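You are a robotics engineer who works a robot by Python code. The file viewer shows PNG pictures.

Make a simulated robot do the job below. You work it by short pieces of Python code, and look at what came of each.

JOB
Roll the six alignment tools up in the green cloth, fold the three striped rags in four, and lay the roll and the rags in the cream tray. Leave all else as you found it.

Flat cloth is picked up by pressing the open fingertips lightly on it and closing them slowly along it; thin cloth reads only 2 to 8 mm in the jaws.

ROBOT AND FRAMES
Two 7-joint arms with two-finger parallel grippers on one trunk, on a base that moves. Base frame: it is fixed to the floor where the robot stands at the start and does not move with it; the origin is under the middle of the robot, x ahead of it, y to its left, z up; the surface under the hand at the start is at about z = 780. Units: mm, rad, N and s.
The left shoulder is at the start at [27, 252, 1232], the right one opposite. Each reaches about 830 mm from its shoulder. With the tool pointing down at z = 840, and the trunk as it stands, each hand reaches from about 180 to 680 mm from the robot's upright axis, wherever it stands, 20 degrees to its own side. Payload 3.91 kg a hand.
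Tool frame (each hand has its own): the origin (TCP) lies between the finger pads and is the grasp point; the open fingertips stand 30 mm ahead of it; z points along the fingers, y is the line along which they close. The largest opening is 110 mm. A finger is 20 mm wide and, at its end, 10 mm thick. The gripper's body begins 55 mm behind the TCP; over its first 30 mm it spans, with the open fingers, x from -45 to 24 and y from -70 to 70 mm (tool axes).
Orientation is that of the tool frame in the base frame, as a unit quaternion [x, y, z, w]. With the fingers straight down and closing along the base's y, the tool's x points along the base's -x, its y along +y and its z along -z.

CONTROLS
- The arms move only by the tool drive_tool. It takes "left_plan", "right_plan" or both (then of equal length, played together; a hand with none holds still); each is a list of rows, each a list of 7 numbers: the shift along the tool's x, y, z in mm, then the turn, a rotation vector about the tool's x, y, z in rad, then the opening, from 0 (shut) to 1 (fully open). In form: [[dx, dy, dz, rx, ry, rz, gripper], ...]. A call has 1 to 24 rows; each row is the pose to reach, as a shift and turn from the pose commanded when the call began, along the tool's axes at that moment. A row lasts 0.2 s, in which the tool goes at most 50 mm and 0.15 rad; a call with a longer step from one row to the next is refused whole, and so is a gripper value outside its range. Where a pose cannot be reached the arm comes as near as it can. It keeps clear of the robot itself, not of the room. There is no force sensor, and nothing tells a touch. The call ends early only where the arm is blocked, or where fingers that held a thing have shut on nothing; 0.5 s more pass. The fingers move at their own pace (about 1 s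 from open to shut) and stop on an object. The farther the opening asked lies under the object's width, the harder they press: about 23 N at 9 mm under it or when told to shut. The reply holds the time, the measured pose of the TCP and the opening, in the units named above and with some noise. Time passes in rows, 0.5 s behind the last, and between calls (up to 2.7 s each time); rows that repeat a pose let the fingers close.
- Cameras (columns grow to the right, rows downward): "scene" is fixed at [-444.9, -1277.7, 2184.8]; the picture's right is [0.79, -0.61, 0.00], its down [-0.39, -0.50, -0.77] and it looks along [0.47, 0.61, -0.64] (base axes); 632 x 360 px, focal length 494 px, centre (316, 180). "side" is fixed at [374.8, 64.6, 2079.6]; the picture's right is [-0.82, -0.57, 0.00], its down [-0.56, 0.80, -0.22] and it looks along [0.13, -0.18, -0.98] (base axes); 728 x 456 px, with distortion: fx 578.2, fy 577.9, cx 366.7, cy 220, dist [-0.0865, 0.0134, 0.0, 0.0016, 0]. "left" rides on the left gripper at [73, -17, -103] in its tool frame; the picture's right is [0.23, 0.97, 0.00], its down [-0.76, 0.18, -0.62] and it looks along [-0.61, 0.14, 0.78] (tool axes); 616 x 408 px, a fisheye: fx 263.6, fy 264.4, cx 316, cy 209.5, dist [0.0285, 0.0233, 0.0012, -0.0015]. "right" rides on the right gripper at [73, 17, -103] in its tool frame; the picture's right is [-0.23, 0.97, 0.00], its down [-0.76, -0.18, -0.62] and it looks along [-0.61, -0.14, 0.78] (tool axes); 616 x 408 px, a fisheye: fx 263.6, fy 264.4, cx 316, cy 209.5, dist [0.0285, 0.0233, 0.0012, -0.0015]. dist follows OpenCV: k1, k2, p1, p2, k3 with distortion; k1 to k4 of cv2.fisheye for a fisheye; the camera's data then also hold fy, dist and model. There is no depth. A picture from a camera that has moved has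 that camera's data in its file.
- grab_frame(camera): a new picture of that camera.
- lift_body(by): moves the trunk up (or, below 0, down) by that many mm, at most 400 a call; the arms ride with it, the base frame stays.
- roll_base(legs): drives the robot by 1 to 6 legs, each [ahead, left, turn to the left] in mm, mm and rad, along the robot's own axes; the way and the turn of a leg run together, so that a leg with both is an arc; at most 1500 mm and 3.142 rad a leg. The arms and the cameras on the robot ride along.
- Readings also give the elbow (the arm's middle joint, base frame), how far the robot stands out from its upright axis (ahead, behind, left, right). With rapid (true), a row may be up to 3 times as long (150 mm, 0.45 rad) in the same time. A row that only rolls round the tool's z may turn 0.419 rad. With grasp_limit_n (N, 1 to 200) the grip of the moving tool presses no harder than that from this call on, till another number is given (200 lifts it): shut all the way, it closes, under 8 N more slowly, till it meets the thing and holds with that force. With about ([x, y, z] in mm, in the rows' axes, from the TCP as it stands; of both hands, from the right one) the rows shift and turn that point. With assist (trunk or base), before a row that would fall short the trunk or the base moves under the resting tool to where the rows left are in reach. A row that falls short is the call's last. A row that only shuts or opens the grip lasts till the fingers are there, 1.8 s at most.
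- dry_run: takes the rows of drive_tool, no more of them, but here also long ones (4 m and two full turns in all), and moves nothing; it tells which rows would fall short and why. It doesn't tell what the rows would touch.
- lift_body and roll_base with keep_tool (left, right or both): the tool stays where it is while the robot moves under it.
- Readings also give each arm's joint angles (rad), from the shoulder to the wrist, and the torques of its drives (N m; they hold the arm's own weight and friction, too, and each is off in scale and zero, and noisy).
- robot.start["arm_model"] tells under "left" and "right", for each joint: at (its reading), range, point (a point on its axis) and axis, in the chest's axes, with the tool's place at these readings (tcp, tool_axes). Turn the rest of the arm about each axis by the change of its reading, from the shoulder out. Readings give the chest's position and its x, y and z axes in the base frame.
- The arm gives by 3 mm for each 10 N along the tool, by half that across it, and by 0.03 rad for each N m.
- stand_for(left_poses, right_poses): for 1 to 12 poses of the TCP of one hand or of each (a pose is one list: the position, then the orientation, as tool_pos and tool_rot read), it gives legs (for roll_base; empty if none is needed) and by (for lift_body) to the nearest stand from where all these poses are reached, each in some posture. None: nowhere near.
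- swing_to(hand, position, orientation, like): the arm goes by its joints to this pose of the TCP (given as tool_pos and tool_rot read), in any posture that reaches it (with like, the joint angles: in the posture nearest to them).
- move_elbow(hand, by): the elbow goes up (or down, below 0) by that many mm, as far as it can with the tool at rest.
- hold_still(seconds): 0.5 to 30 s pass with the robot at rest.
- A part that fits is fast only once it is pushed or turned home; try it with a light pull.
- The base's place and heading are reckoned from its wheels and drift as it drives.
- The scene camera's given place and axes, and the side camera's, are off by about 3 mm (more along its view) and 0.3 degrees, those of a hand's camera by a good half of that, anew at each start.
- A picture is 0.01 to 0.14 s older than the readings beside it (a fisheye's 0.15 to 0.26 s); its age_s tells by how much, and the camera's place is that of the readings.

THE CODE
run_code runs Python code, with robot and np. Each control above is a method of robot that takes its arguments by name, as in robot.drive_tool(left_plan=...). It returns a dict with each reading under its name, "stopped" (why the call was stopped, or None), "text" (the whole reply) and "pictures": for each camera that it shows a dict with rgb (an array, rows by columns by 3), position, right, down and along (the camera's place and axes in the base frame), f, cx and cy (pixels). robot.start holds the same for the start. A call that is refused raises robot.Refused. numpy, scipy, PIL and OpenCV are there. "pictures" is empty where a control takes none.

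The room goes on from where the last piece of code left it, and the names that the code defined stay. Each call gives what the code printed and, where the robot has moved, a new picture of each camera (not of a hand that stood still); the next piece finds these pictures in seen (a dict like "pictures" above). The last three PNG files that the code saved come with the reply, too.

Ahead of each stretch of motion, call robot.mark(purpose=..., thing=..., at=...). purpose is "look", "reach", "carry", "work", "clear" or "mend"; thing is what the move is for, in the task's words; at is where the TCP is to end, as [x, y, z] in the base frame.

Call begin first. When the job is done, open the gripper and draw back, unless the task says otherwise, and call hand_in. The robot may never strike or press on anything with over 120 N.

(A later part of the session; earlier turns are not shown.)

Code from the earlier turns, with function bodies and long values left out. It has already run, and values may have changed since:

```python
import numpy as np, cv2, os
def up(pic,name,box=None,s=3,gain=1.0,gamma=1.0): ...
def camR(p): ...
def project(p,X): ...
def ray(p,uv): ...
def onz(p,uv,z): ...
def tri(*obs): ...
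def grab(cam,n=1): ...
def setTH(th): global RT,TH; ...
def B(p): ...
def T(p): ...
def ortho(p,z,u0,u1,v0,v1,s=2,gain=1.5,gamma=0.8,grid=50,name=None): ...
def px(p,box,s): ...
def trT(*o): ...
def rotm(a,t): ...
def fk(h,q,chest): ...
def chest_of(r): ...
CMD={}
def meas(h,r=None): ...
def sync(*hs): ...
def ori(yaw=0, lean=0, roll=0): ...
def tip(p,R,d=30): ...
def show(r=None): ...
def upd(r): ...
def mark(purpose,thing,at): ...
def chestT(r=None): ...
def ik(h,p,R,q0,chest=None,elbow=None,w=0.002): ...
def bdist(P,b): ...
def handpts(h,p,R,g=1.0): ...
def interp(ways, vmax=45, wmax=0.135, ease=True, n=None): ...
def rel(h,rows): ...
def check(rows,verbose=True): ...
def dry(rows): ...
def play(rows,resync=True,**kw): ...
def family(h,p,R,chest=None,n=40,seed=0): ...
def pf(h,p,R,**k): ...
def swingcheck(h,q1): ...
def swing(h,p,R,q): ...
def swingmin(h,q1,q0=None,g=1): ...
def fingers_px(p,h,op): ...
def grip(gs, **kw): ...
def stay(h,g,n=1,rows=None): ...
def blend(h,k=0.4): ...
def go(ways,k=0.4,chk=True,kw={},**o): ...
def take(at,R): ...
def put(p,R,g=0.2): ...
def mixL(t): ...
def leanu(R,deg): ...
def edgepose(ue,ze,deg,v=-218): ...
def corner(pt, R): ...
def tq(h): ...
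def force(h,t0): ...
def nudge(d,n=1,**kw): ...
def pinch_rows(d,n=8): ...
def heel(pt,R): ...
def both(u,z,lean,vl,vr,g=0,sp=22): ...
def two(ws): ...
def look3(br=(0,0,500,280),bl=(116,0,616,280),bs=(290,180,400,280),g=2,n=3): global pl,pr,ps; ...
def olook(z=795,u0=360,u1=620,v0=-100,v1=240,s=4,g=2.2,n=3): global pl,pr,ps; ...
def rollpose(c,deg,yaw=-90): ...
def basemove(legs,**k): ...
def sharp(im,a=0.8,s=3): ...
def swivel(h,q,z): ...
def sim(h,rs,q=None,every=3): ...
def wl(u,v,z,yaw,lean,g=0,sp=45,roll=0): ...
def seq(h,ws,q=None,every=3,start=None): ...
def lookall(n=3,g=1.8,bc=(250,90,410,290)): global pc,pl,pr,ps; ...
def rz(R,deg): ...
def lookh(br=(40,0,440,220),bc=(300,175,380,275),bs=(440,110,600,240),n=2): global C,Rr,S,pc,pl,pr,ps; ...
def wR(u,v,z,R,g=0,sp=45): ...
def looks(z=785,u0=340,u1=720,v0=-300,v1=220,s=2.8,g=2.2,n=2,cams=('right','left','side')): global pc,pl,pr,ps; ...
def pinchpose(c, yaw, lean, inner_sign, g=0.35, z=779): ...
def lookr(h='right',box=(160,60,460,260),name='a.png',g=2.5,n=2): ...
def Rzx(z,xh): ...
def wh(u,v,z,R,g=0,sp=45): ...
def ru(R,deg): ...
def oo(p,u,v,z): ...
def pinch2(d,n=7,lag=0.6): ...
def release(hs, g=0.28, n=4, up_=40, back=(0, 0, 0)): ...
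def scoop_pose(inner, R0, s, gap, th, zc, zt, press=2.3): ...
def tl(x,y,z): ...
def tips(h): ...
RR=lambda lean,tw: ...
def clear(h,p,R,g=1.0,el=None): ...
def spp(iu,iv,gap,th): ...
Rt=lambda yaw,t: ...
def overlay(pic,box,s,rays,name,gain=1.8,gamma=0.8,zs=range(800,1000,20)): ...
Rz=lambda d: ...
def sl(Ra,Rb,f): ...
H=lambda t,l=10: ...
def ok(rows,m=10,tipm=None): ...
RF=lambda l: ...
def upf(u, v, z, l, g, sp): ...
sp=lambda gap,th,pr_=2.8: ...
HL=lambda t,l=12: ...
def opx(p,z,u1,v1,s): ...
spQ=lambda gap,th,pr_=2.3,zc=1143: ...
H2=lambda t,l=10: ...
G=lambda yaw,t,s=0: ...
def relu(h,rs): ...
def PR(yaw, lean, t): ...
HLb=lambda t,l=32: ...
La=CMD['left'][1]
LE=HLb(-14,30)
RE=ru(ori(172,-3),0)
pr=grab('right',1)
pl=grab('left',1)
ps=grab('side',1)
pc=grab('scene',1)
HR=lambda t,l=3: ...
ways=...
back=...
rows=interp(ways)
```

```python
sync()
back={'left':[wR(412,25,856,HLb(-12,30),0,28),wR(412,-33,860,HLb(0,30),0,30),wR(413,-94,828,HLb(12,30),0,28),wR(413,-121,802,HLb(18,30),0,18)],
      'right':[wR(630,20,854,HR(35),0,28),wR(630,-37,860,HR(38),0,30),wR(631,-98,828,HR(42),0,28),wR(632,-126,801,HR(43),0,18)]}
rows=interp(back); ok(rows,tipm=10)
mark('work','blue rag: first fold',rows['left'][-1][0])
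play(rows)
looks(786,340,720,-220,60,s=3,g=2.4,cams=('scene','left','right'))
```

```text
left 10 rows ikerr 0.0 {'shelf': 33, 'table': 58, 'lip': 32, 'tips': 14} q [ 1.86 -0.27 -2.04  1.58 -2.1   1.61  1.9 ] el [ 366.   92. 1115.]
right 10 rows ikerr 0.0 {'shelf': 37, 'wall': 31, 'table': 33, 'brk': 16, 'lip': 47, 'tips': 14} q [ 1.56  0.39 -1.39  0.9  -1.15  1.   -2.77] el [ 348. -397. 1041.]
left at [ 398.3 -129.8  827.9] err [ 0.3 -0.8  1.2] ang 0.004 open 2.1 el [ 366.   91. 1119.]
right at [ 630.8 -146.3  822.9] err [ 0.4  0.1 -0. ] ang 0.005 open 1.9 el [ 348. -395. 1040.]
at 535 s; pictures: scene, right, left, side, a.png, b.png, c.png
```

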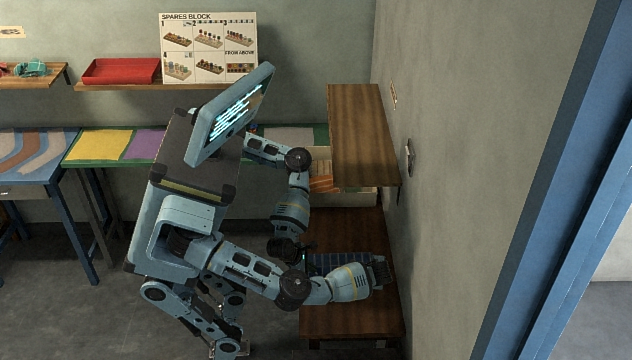

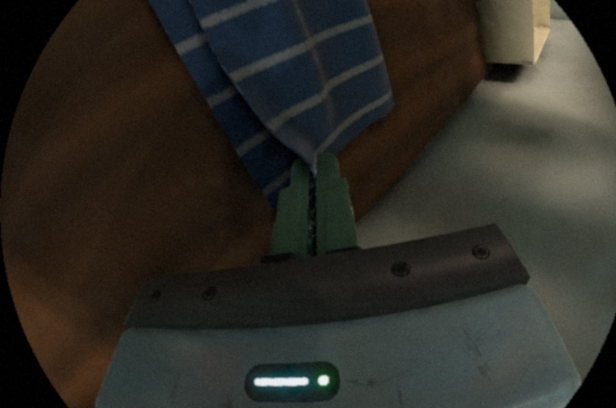

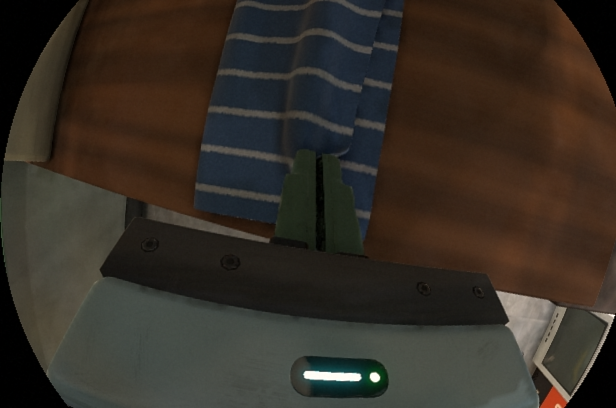

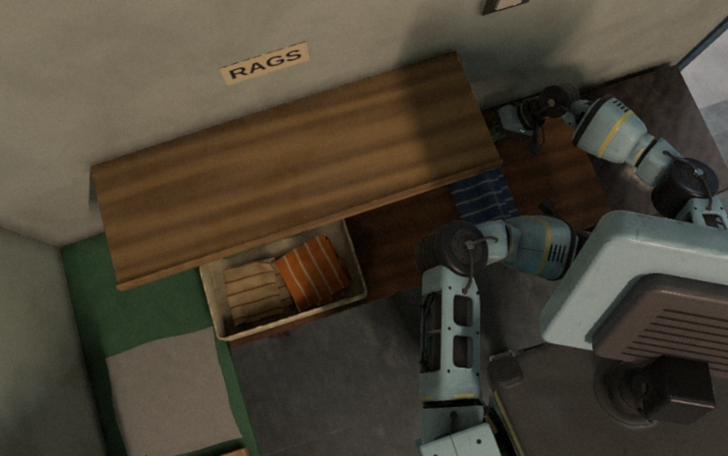

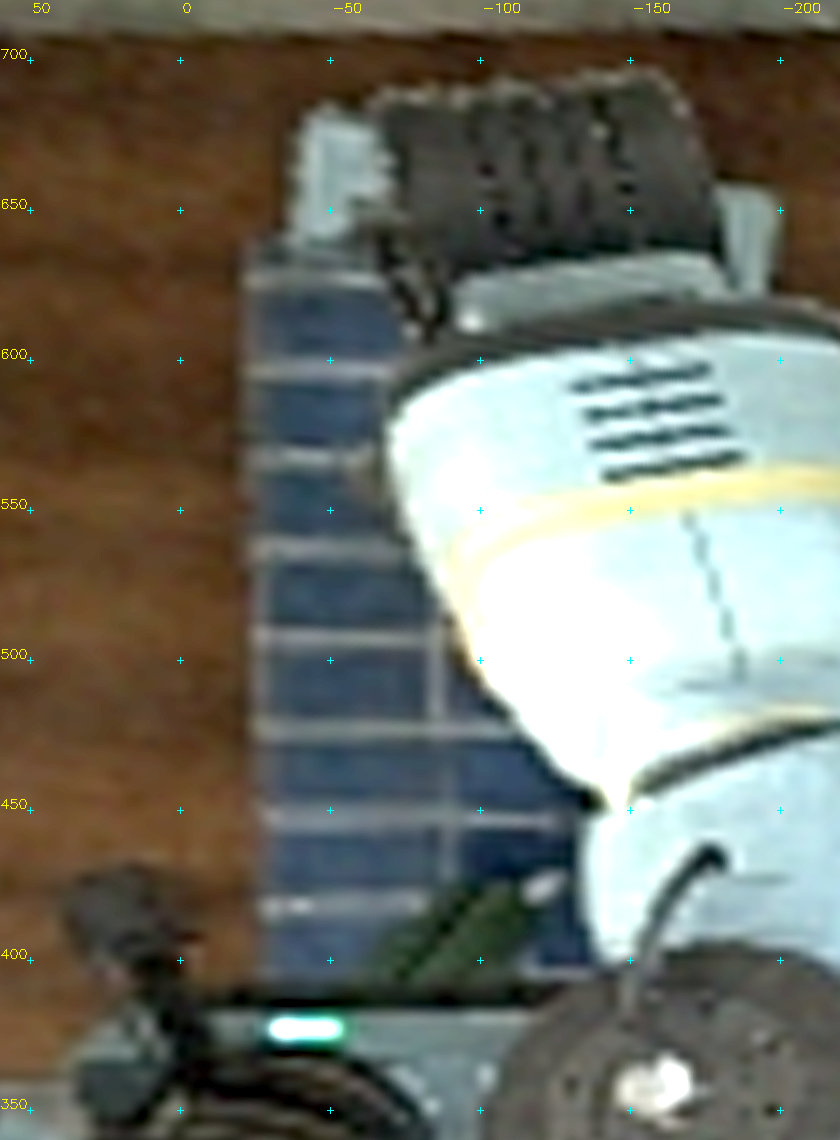

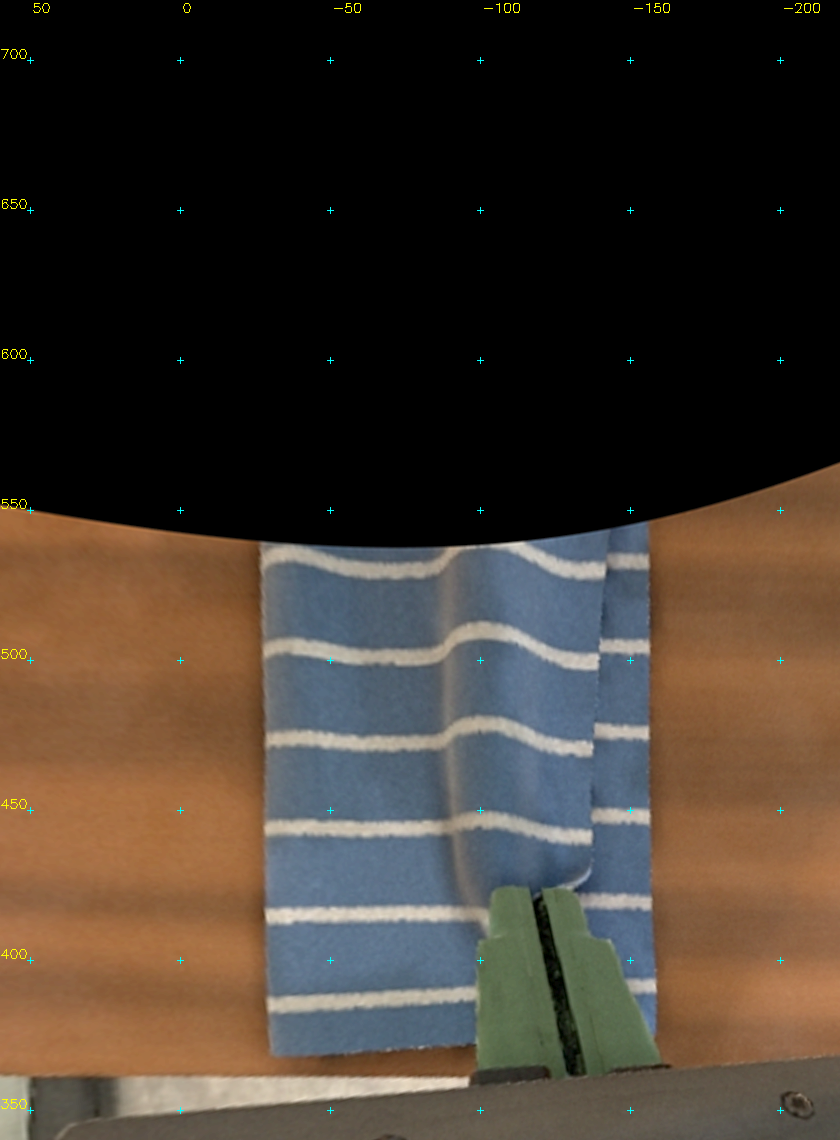

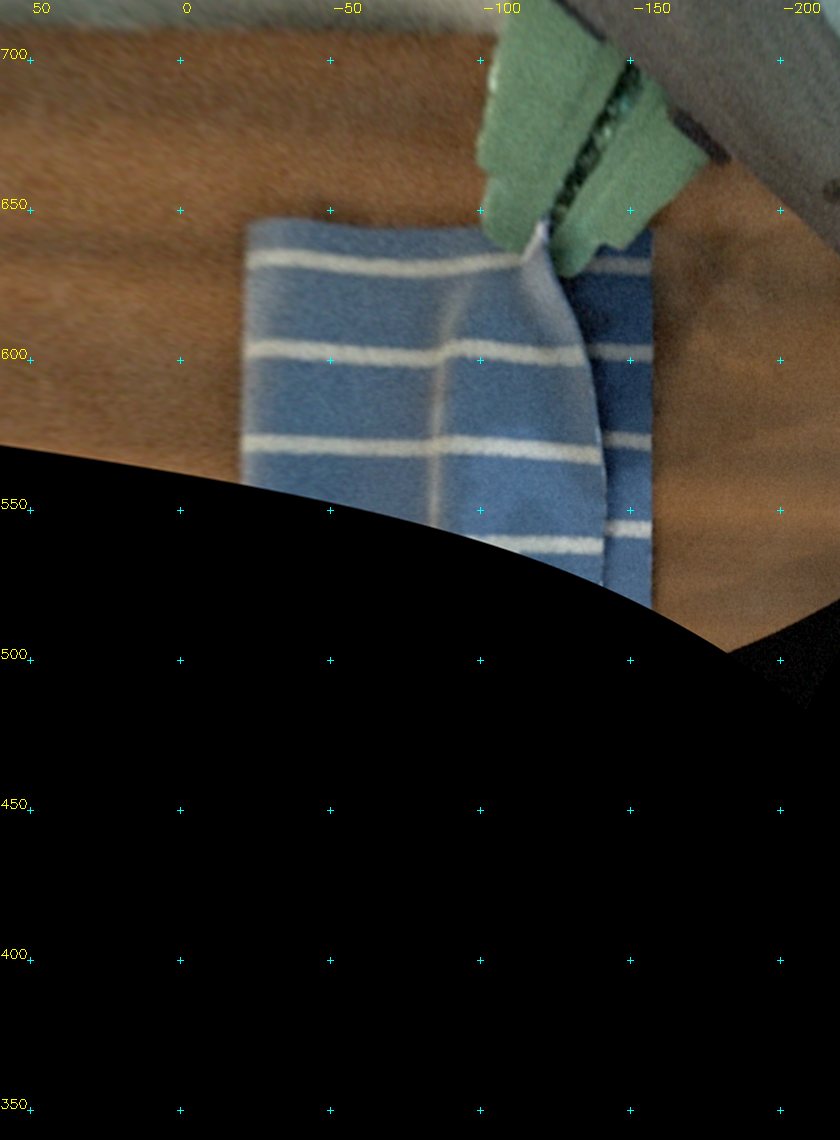

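```python
sync()
RS=leanu(ori(90,0),6)
ways={'left':[wR(413,-125,800,HLb(18,30),0,5),wR(412,-131,803,HLb(18,30),0.13,8),wR(410,-152,816,HLb(16,28),0.16,14),wR(408,-158,845,HLb(12,24),0.16,20),wR(408,-110,885,HLb(0,18),0.25,35),wR(415,20,900,H(-22),0.35,45),wR(425,110,890,H(-30),0.42,40)],
      'right':[wR(632,-133,799,HR(43),0,5),wR(632,-138,802,HR(43),0.12,8),wR(631,-158,813,HR(43),0.15,14),wR(626,-178,833,HR(40),0.16,20),wR(610,-178,858,sl(HR(40),RS,0.22),0.25,35),wR(603,-125,860,sl(HR(40),RS,0.68),0.35,45),wR(610,-80,830,RS,0.37,40)]}
rows=interp(ways); print(len(rows['left'])); ok(rows,tipm=8)
mark('clear','blue rag: let go of the first fold, on to the end of the strip',rows['right'][-1][0])
play(rows)
looks(786,340,720,-220,60,s=3,g=2.4,cams=('scene','left','right'))
```

```text
19
left 19 rows ikerr 0.0 {'shelf': 33, 'table': 57, 'lip': 32, 'tips': 12} q [ 1.81  1.07 -1.67  2.21 -1.74  0.87  1.19] el [ 239.  484. 1131.]
right 19 rows ikerr 0.0 {'shelf': 22, 'wall': 31, 'table': 31, 'brk': 59, 'lip': 47, 'tips': 10} q [ 1.84  0.1  -1.72  1.03 -1.7   1.3  -0.61] el [ 385. -304. 1115.]
left at [420.1 125.5 914.8] err [ 0.3  0.7 -0.8] ang 0.006 open 45.9 el [ 236.  485. 1124.]
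right at [606.9 -80.6 860.5] err [ 0.1 -0.6  0.7] ang 0.008 open 39.0 el [ 387. -304. 1125.]
at 539 s; pictures: scene, right, left, side, a.png, b.png, c.png
```

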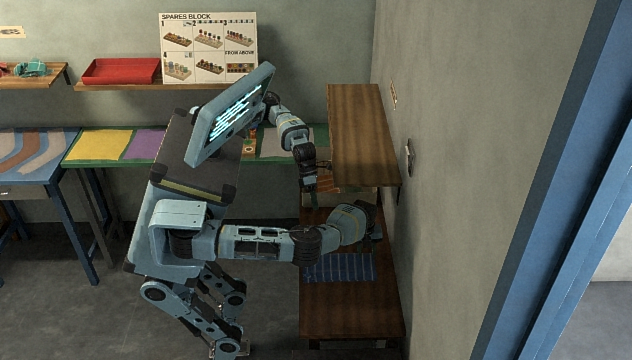

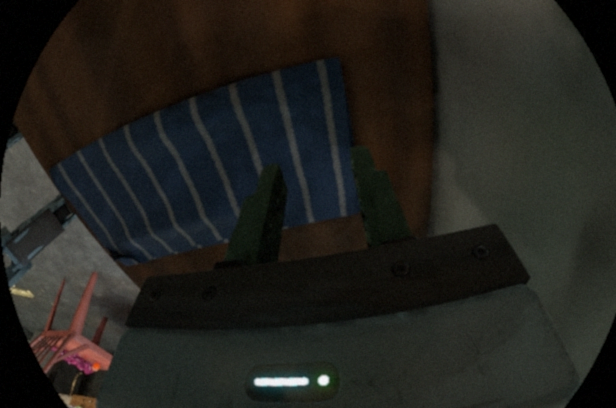

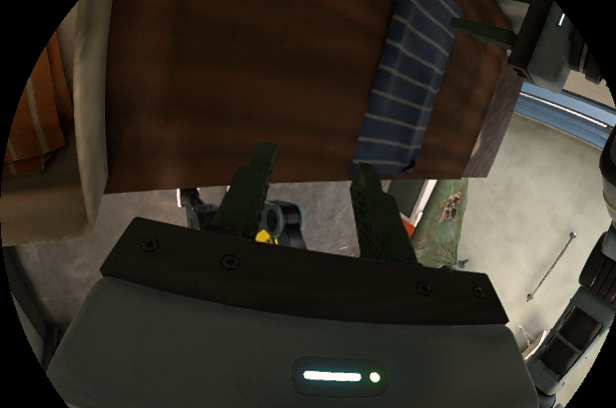

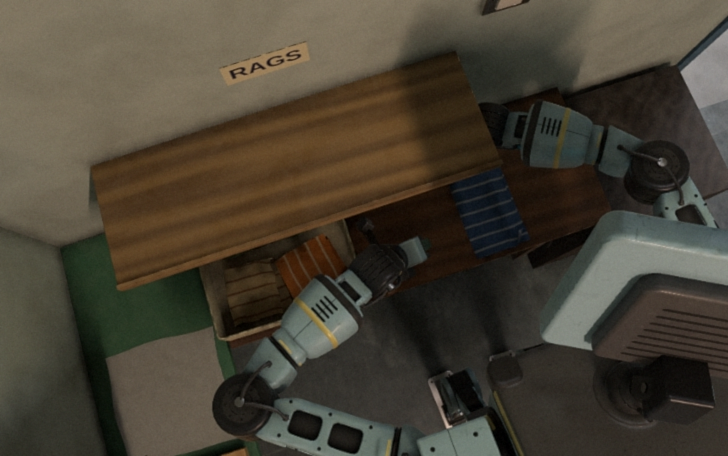

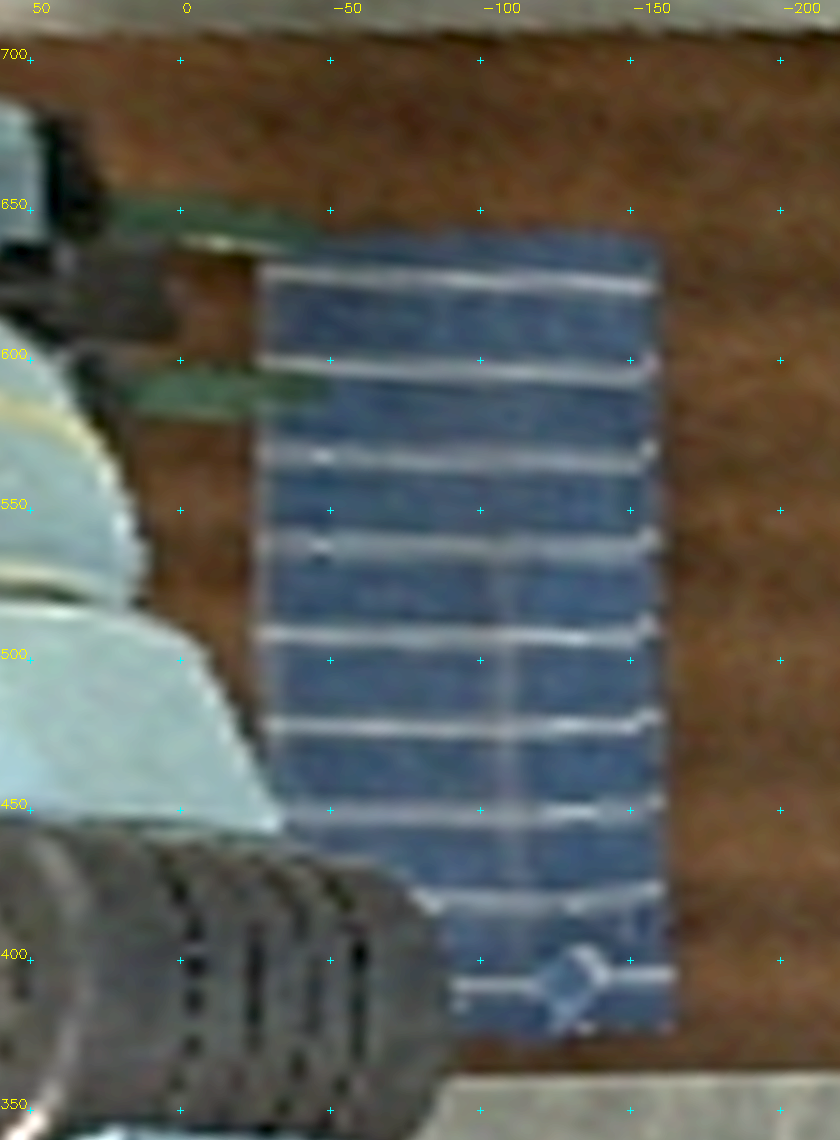

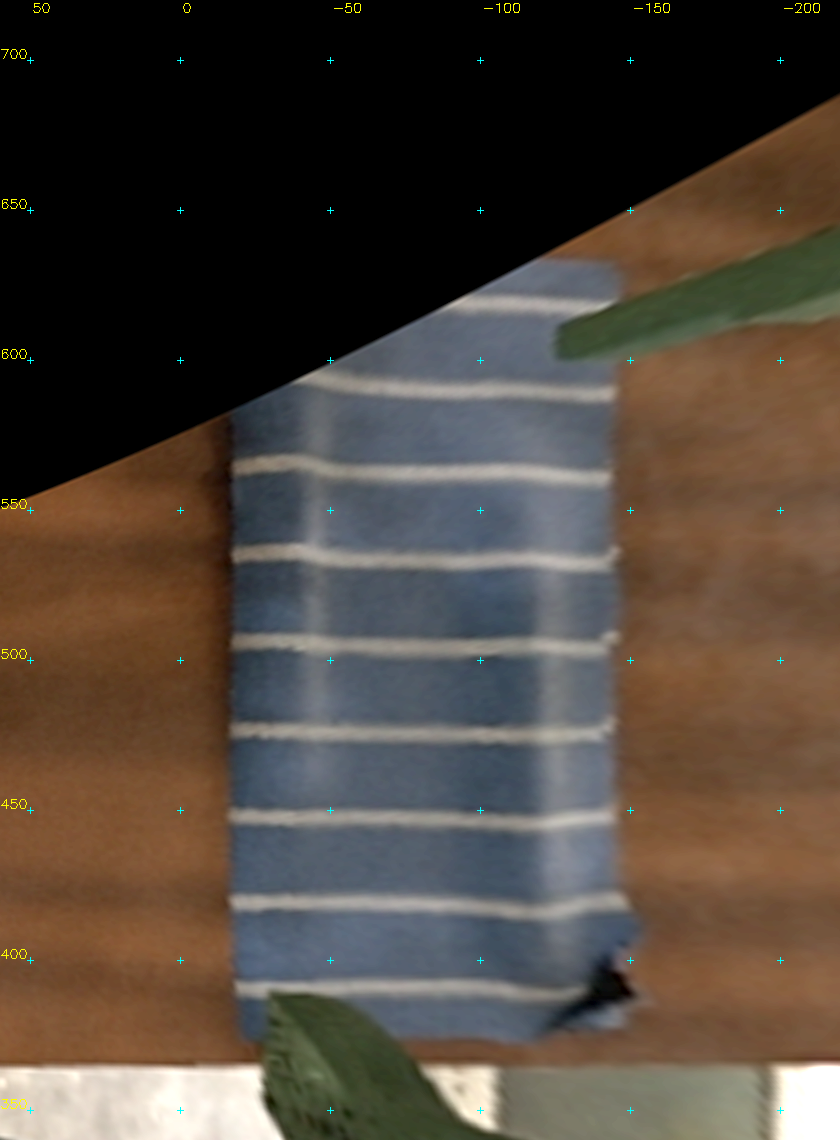

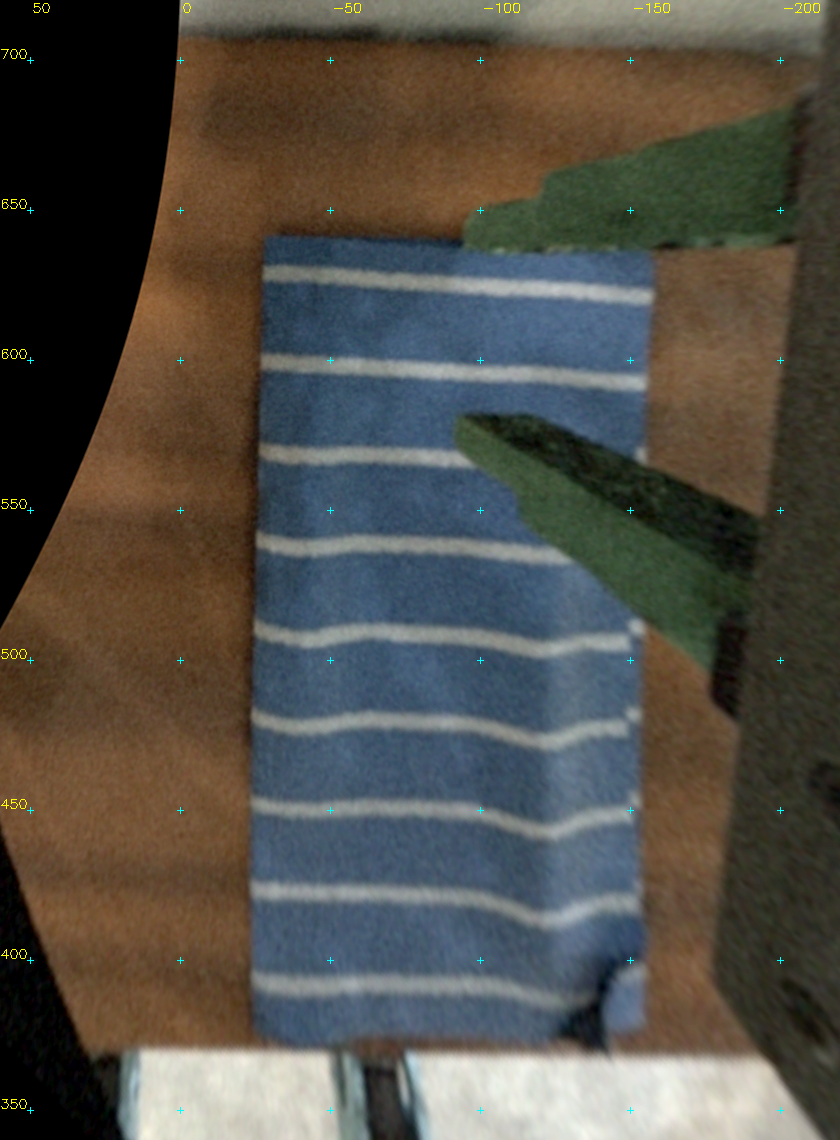

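```python
sync()
R0=ori(89,0); vv=-80
sp=lambda u,gap,th,pr_=2.4: scoop_pose((u,vv),R0,-1,gap,th,783.3,782,pr_)
a=sp(606,40,-1.3,-11)
rs=interp({'right':[(a[0],a[1],a[2],20)]})['right']+[sp(606,40,-1.3,-3.5),sp(606,40,-1.3,1),sp(606,40,-1.3)]
gaps=[36,33,30,27,23,18,12,6,0,0,0]; ths=[-1.4,-1.3,0,2.5,6,10,13,15,16,16,16]; gl=[38,35,31.5,28.5,25,20.5,15,9,5,4,4]
sc=[sp(606,g_,t_)[:2]+(g/110,) for g,t_,g_ in zip(gaps,ths,gl)]
pe,Re,_=sc[-1]; te=pe+30*Re[:,2]
lift=[wR(*(te+[-1,0,6]),leanu(R0,15))[:3],wR(*(te+[-6,0,17]),leanu(R0,12))[:3],wR(*(te+[-15,0,30]),leanu(R0,8))[:3]]
rows={'right':rs+sc+lift}; print(len(rows['right'])); ok(rows,m=10)
mark('work','blue rag: take the end of the strip',pe)
play(rows)
pr=grab('right',2); pc=grab('scene',2); pl=grab('left',2)
up(pr,'a.png',(150,20,450,270),4,2.6,0.8); up(pc,'b.png',(290,210,410,310),9,1.8,0.8); up(pl,'c.png',(330,0,560,190),5,2.4,0.8)
```

```text
21
right 21 rows ikerr 0.0 {'shelf': 27, 'wall': 14, 'brk': 26, 'lip': 48, 'tips': 0} q [ 1.87  0.14 -1.82  1.16 -1.7   1.21 -0.48] el [ 386. -317. 1120.]
right at [588.6 -79.5 843.9] err [-0.2  0.5 -0. ] ang 0.006 open 7.6 el [ 385. -317. 1123.]
at 544 s; pictures: scene, right, side, a.png, b.png, c.png
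```

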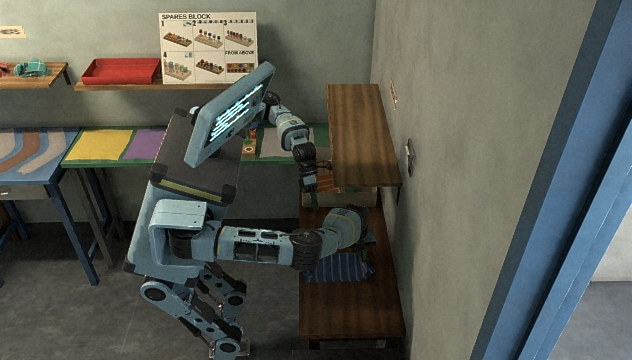

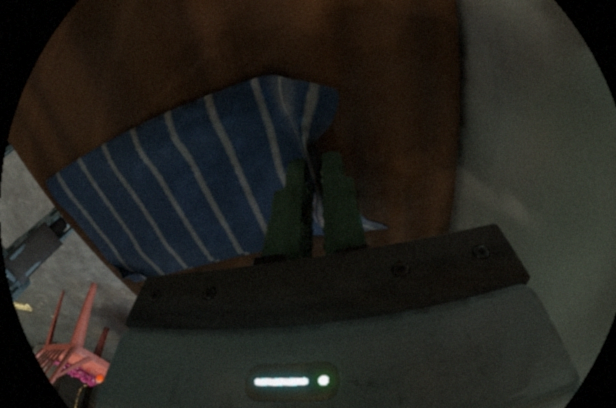

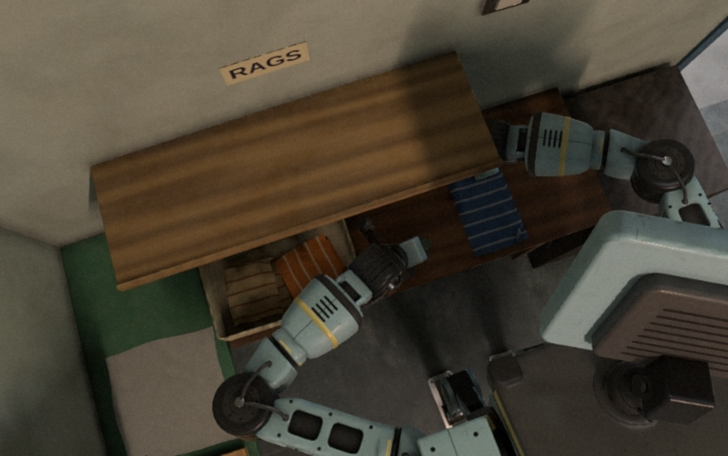

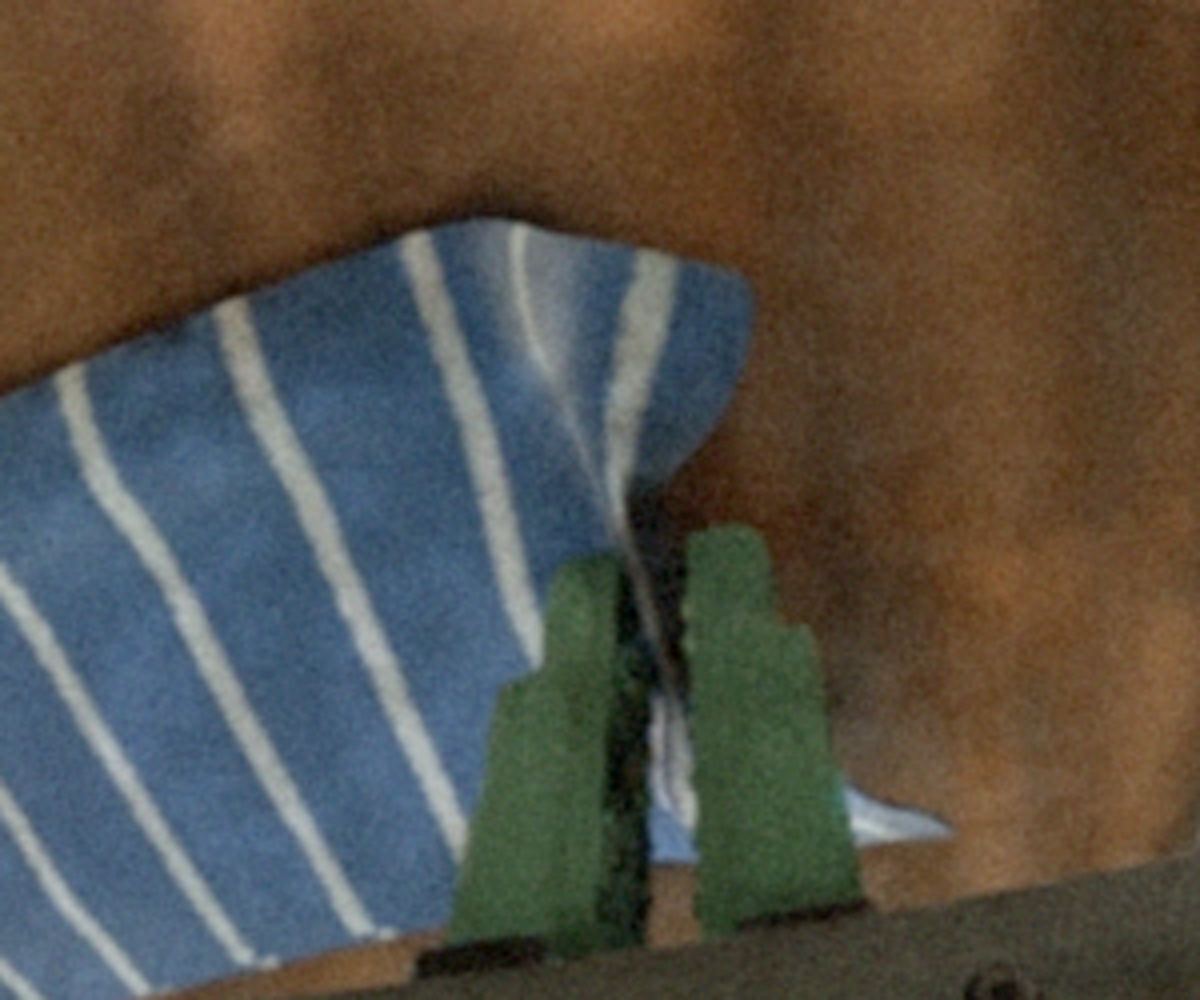

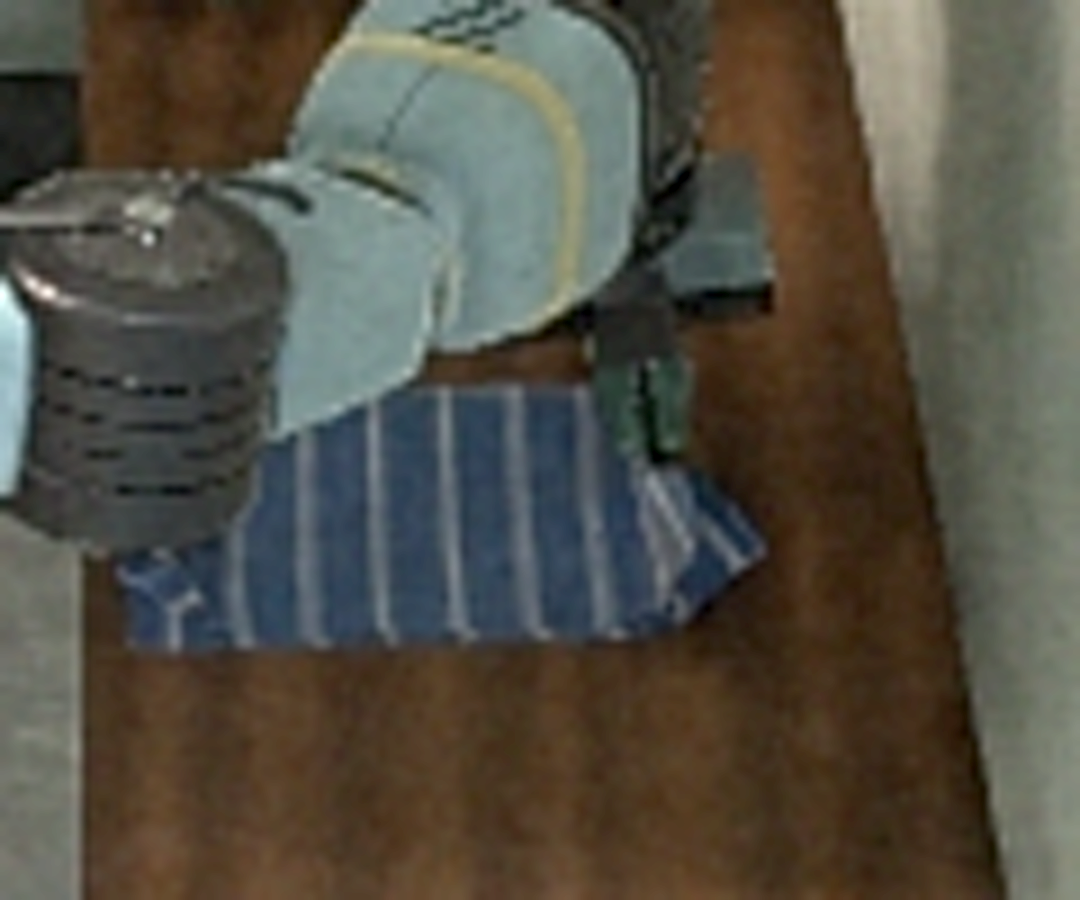

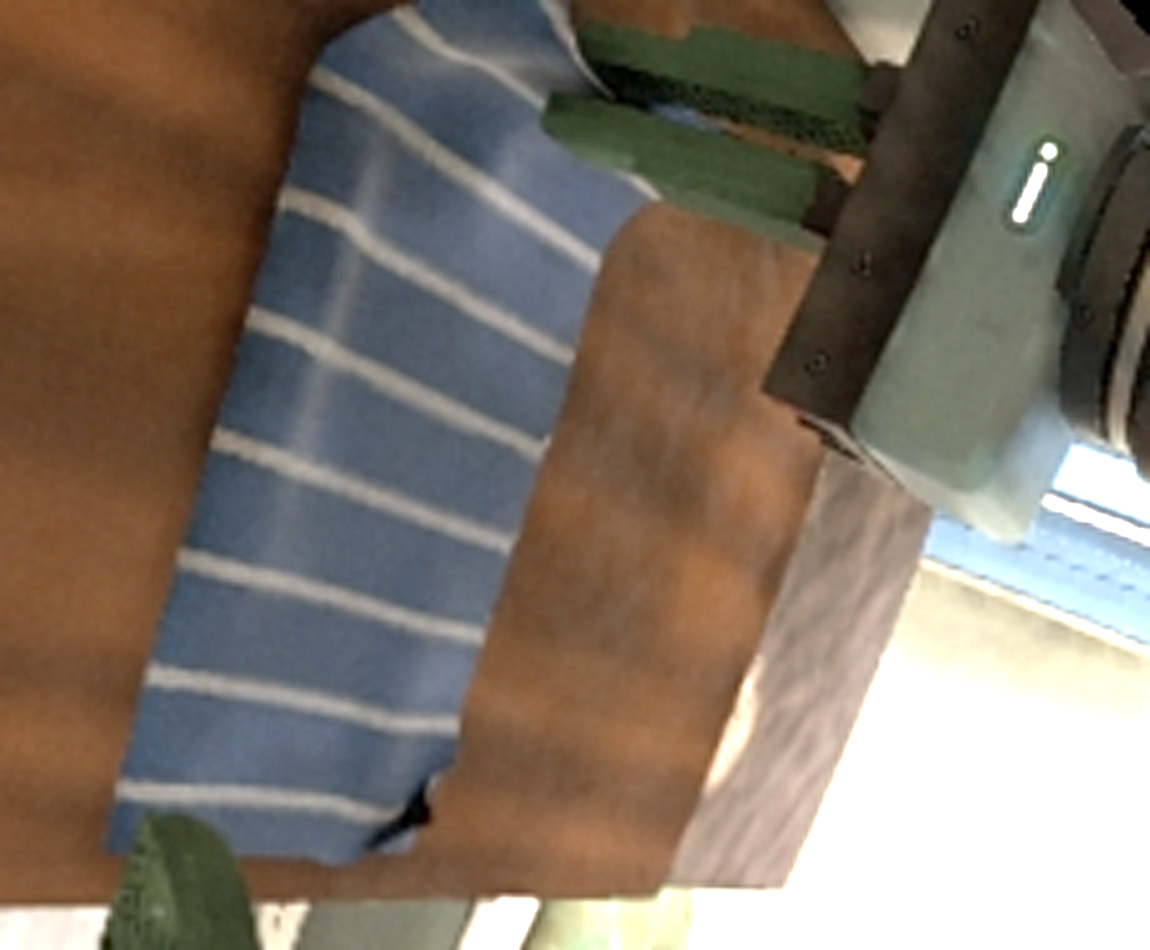

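```python
RF=lambda l: leanu(ori(89,0),l)
ways={'right':[wR(560,-80,852,RF(6),0,24),wR(510,-80,872,RF(16),0,26),wR(456,-80,857,RF(30),0,26),wR(422,-80,830,RF(36),0,20),wR(404,-80,812,RF(38),0,14)]}
rows=interp(ways); ok(rows)
mark('work','blue rag: second fold',rows['right'][-1][0])
play(rows)
pr=grab('right',2); pc=grab('scene',2); pl=grab('left',2); ps=grab('side',2)
up(pr,'a.png',(130,0,520,280),3.2,2.8,0.8); ortho(ps,790,340,560,-200,20,s=4.5,gain=2.4,name='b.png'); up(pl,'c.png',(330,20,530,220),5,2.4,0.8)
```

```text
right 12 rows ikerr 0.0 {'shelf': -5, 'lip': -5, 'tips': 26} q [ 1.85  0.2  -2.09  2.16 -2.58  1.57  0.63] el [ 381. -341. 1106.]
Traceback (most recent call last):
  File "code270", line 3, in <module>
    rows=interp(ways); ok(rows)
                       ~~^^^^^^
  File "code219", line 5, in ok
    assert not bad, bad
           ^^^^^^^
AssertionError: {('right', 'shelf'): np.float64(-4.6), ('right', 'lip'): np.float64(-4.6)}
at 544 s; pictures: scene, side
```

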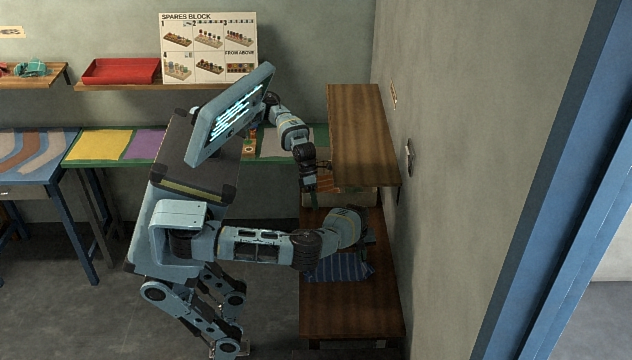

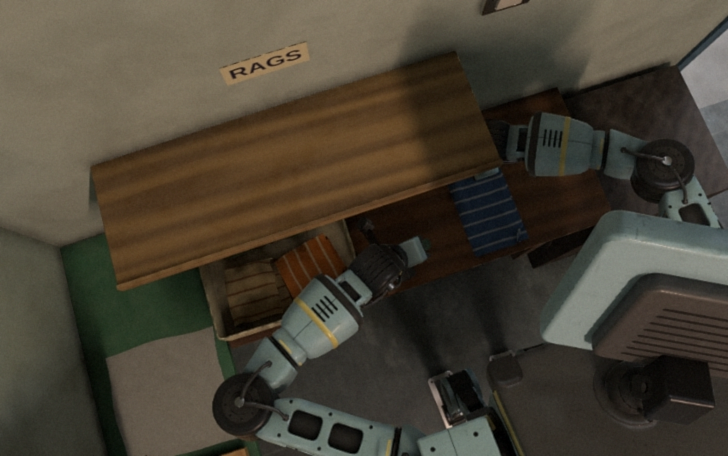

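```python
RG=lambda l,s: ru(leanu(ori(89,0),l),s)
ways={'right':[wR(560,-80,848,RG(13,6),0,22),wR(510,-80,868,RG(23,6),0,26),wR(456,-80,855,RG(32,2),0,26),wR(422,-80,830,RF(36),0,20),wR(404,-80,812,RF(38),0,14)]}
rows=interp(ways); ok(rows,m=18)
mark('work','blue rag: second fold',rows['right'][-1][0])
play(rows)
pr=grab('right',2); pc=grab('scene',2); pl=grab('left',2); ps=grab('side',2)
up(pr,'a.png',(130,0,520,280),3.2,2.8,0.8); ortho(ps,790,340,560,-200,20,s=4.5,gain=2.4,name='b.png'); up(pl,'c.png',(330,20,530,220),5,2.4,0.8)
```

```text
right 12 rows ikerr 0.0 {'shelf': 26, 'lip': 26, 'tips': 26} q [ 1.83  0.22 -2.07  2.16 -2.6   1.58  0.6 ] el [ 379. -345. 1099.]
right at [385.4 -78.9 836.4] err [-0.1  1.1  0.8] ang 0.004 open 7.4 el [ 384. -335. 1114.]
at 547 s; pictures: scene, right, side, a.png, b.png, c.png
```

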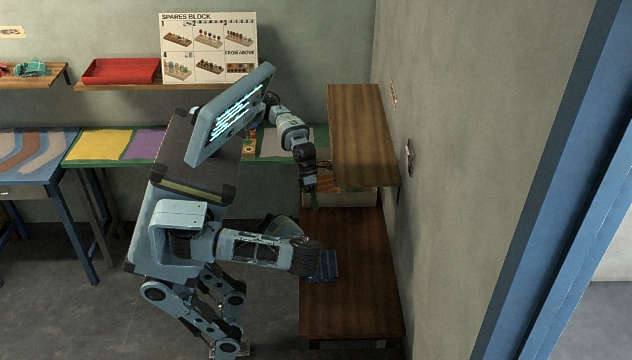

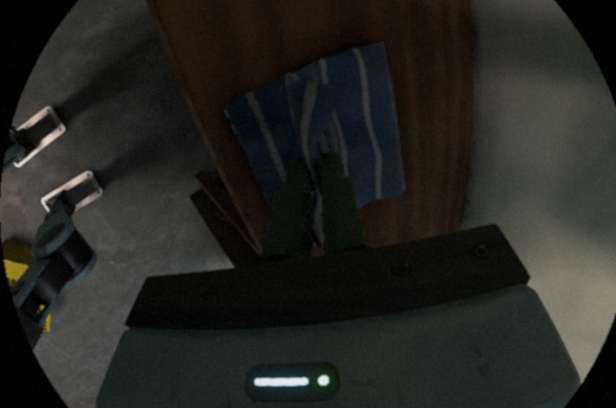

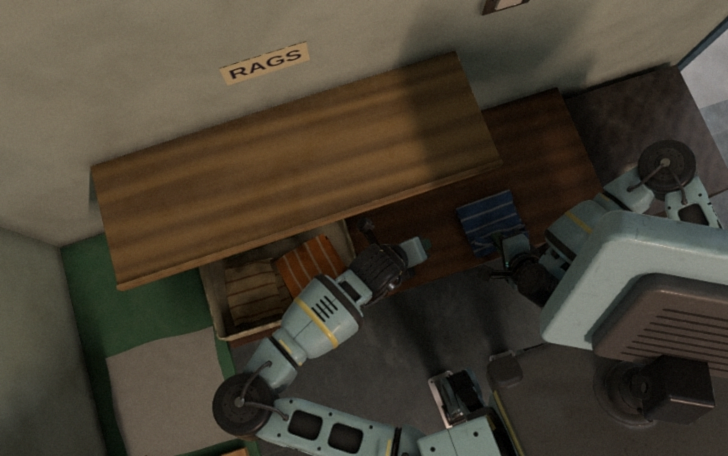

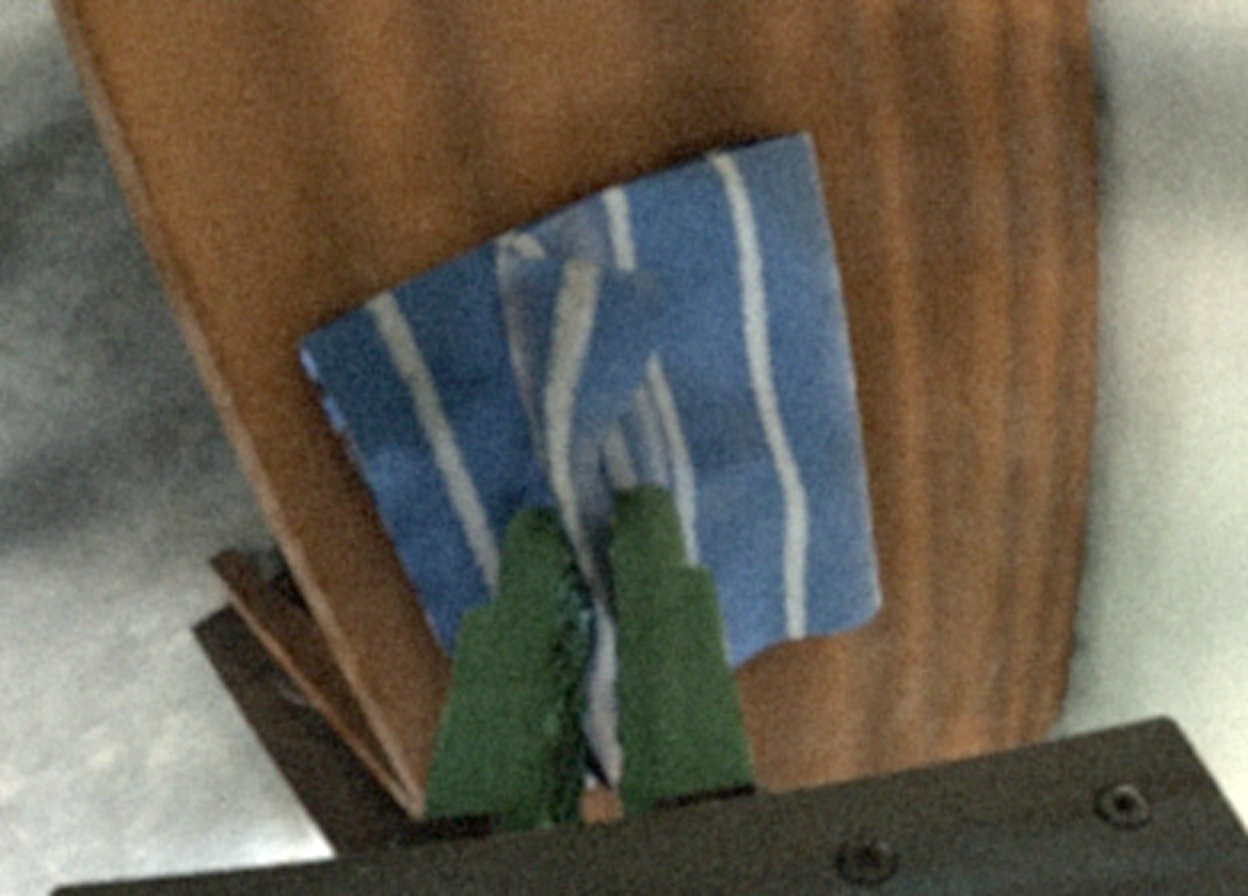

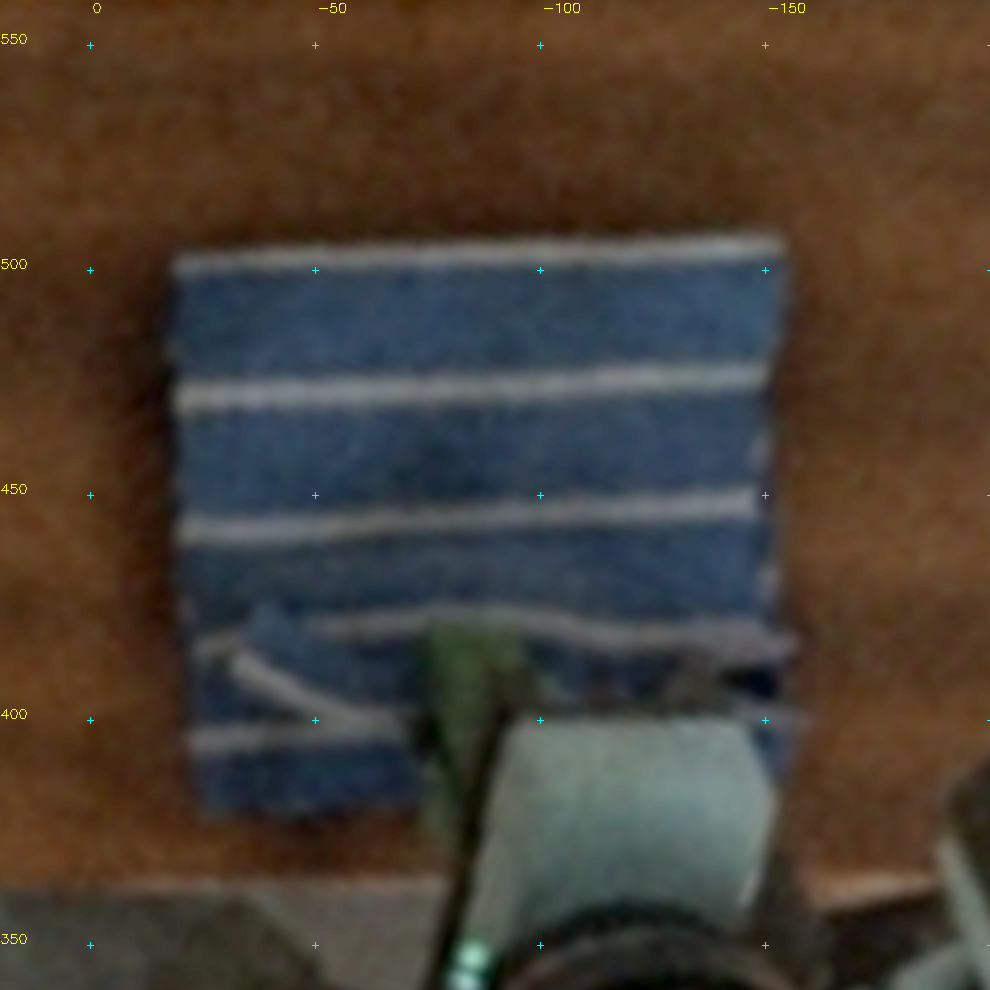

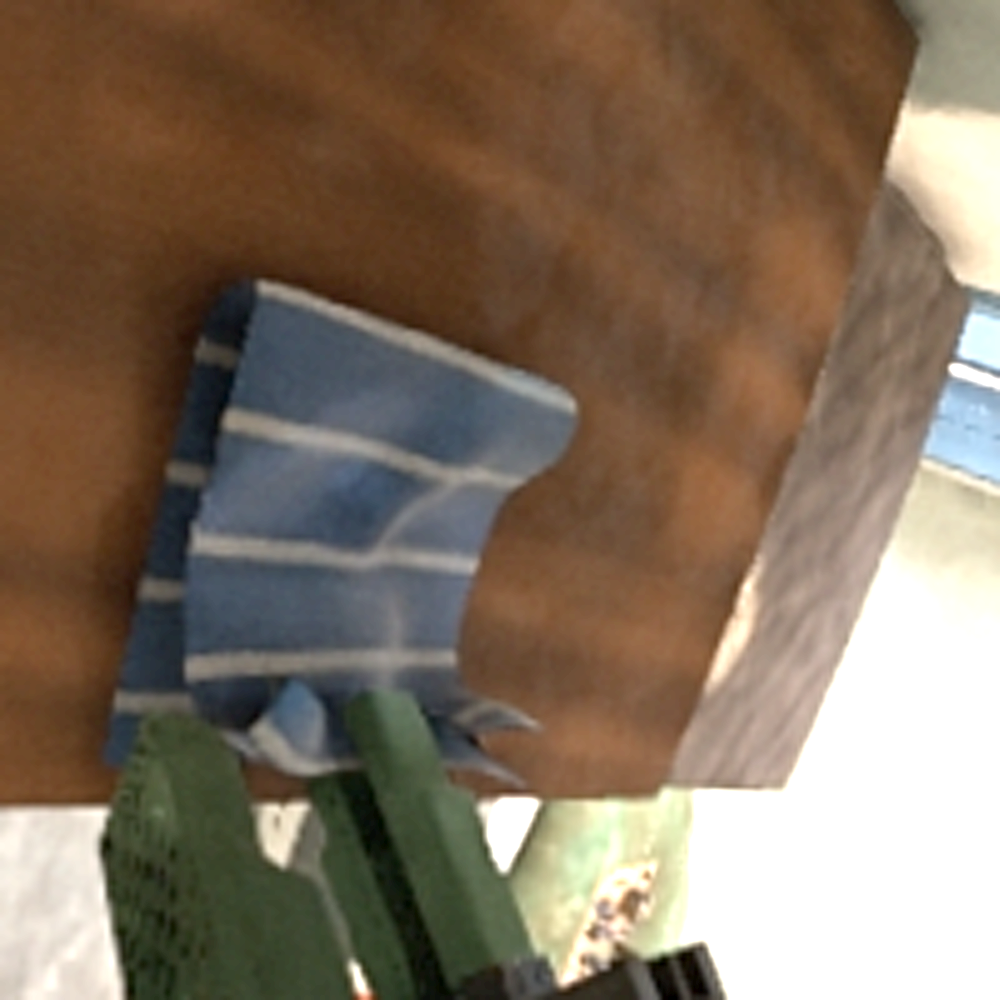

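```python
sync()
ways={'right':[wR(402,-88,803,RF(38),0,7)]}
rows=interp(ways,n=2); ok(rows,tipm=8)
mark('work','blue rag: second fold',rows['right'][-1][0])
play(rows)
p,R=CMD['right']; print((p+30*R[:,2]+3.7*R[:,1]).round(1))
ways={'right':[upf(407,-88,806,36,0.19,4),upf(396,-87,803,30,0.22,8),upf(378,-85,800,24,0.22,10),upf(366,-83,803,22,0.22,10),upf(366,-85,835,20,0.24,20),upf(400,-150,885,17,0.3,35)]}
rows=interp(ways); ok(rows,tipm=7)
mark('clear','blue rag: let go of the second fold',rows['right'][-1][0])
play(rows)
pr=grab('right',2); pc=grab('scene',2); pl=grab('left',2); ps=grab('side',2)
up(pr,'a.png',(100,0,490,280),3.2,2.8,0.8); ortho(ps,790,340,560,-200,20,s=4.5,gain=2.4,name='b.png'); up(pl,'c.png',(330,20,530,220),5,2.4,0.8)
```

```text
right 2 rows ikerr 0.0 {'tips': 17} q [ 1.86  0.21 -2.14  2.17 -2.6   1.54  0.66] el [ 381. -342. 1109.]
right at [384.2 -88.6 826.7] err [ 0.6 -0.6  0.1] ang 0.004 open 7.4 el [ 381. -343. 1109.]
[405.5 -88.8 805.3]
right 11 rows ikerr 0.0 {'tips': 6} q [ 2.06  0.53 -1.92  2.32 -2.04  1.38  0.31] el [ 355. -444. 1177.]
Traceback (most recent call last):
  File "code272", line 8, in <module>
    rows=interp(ways); ok(rows,tipm=7)
                       ~~^^^^^^^^^^^^^
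  File "code219", line 5, in ok
    assert not bad, bad
           ^^^^^^^
AssertionError: {('right', 'tips'): np.float64(5.8)}
at 548 s; pictures: scene, right, side
```

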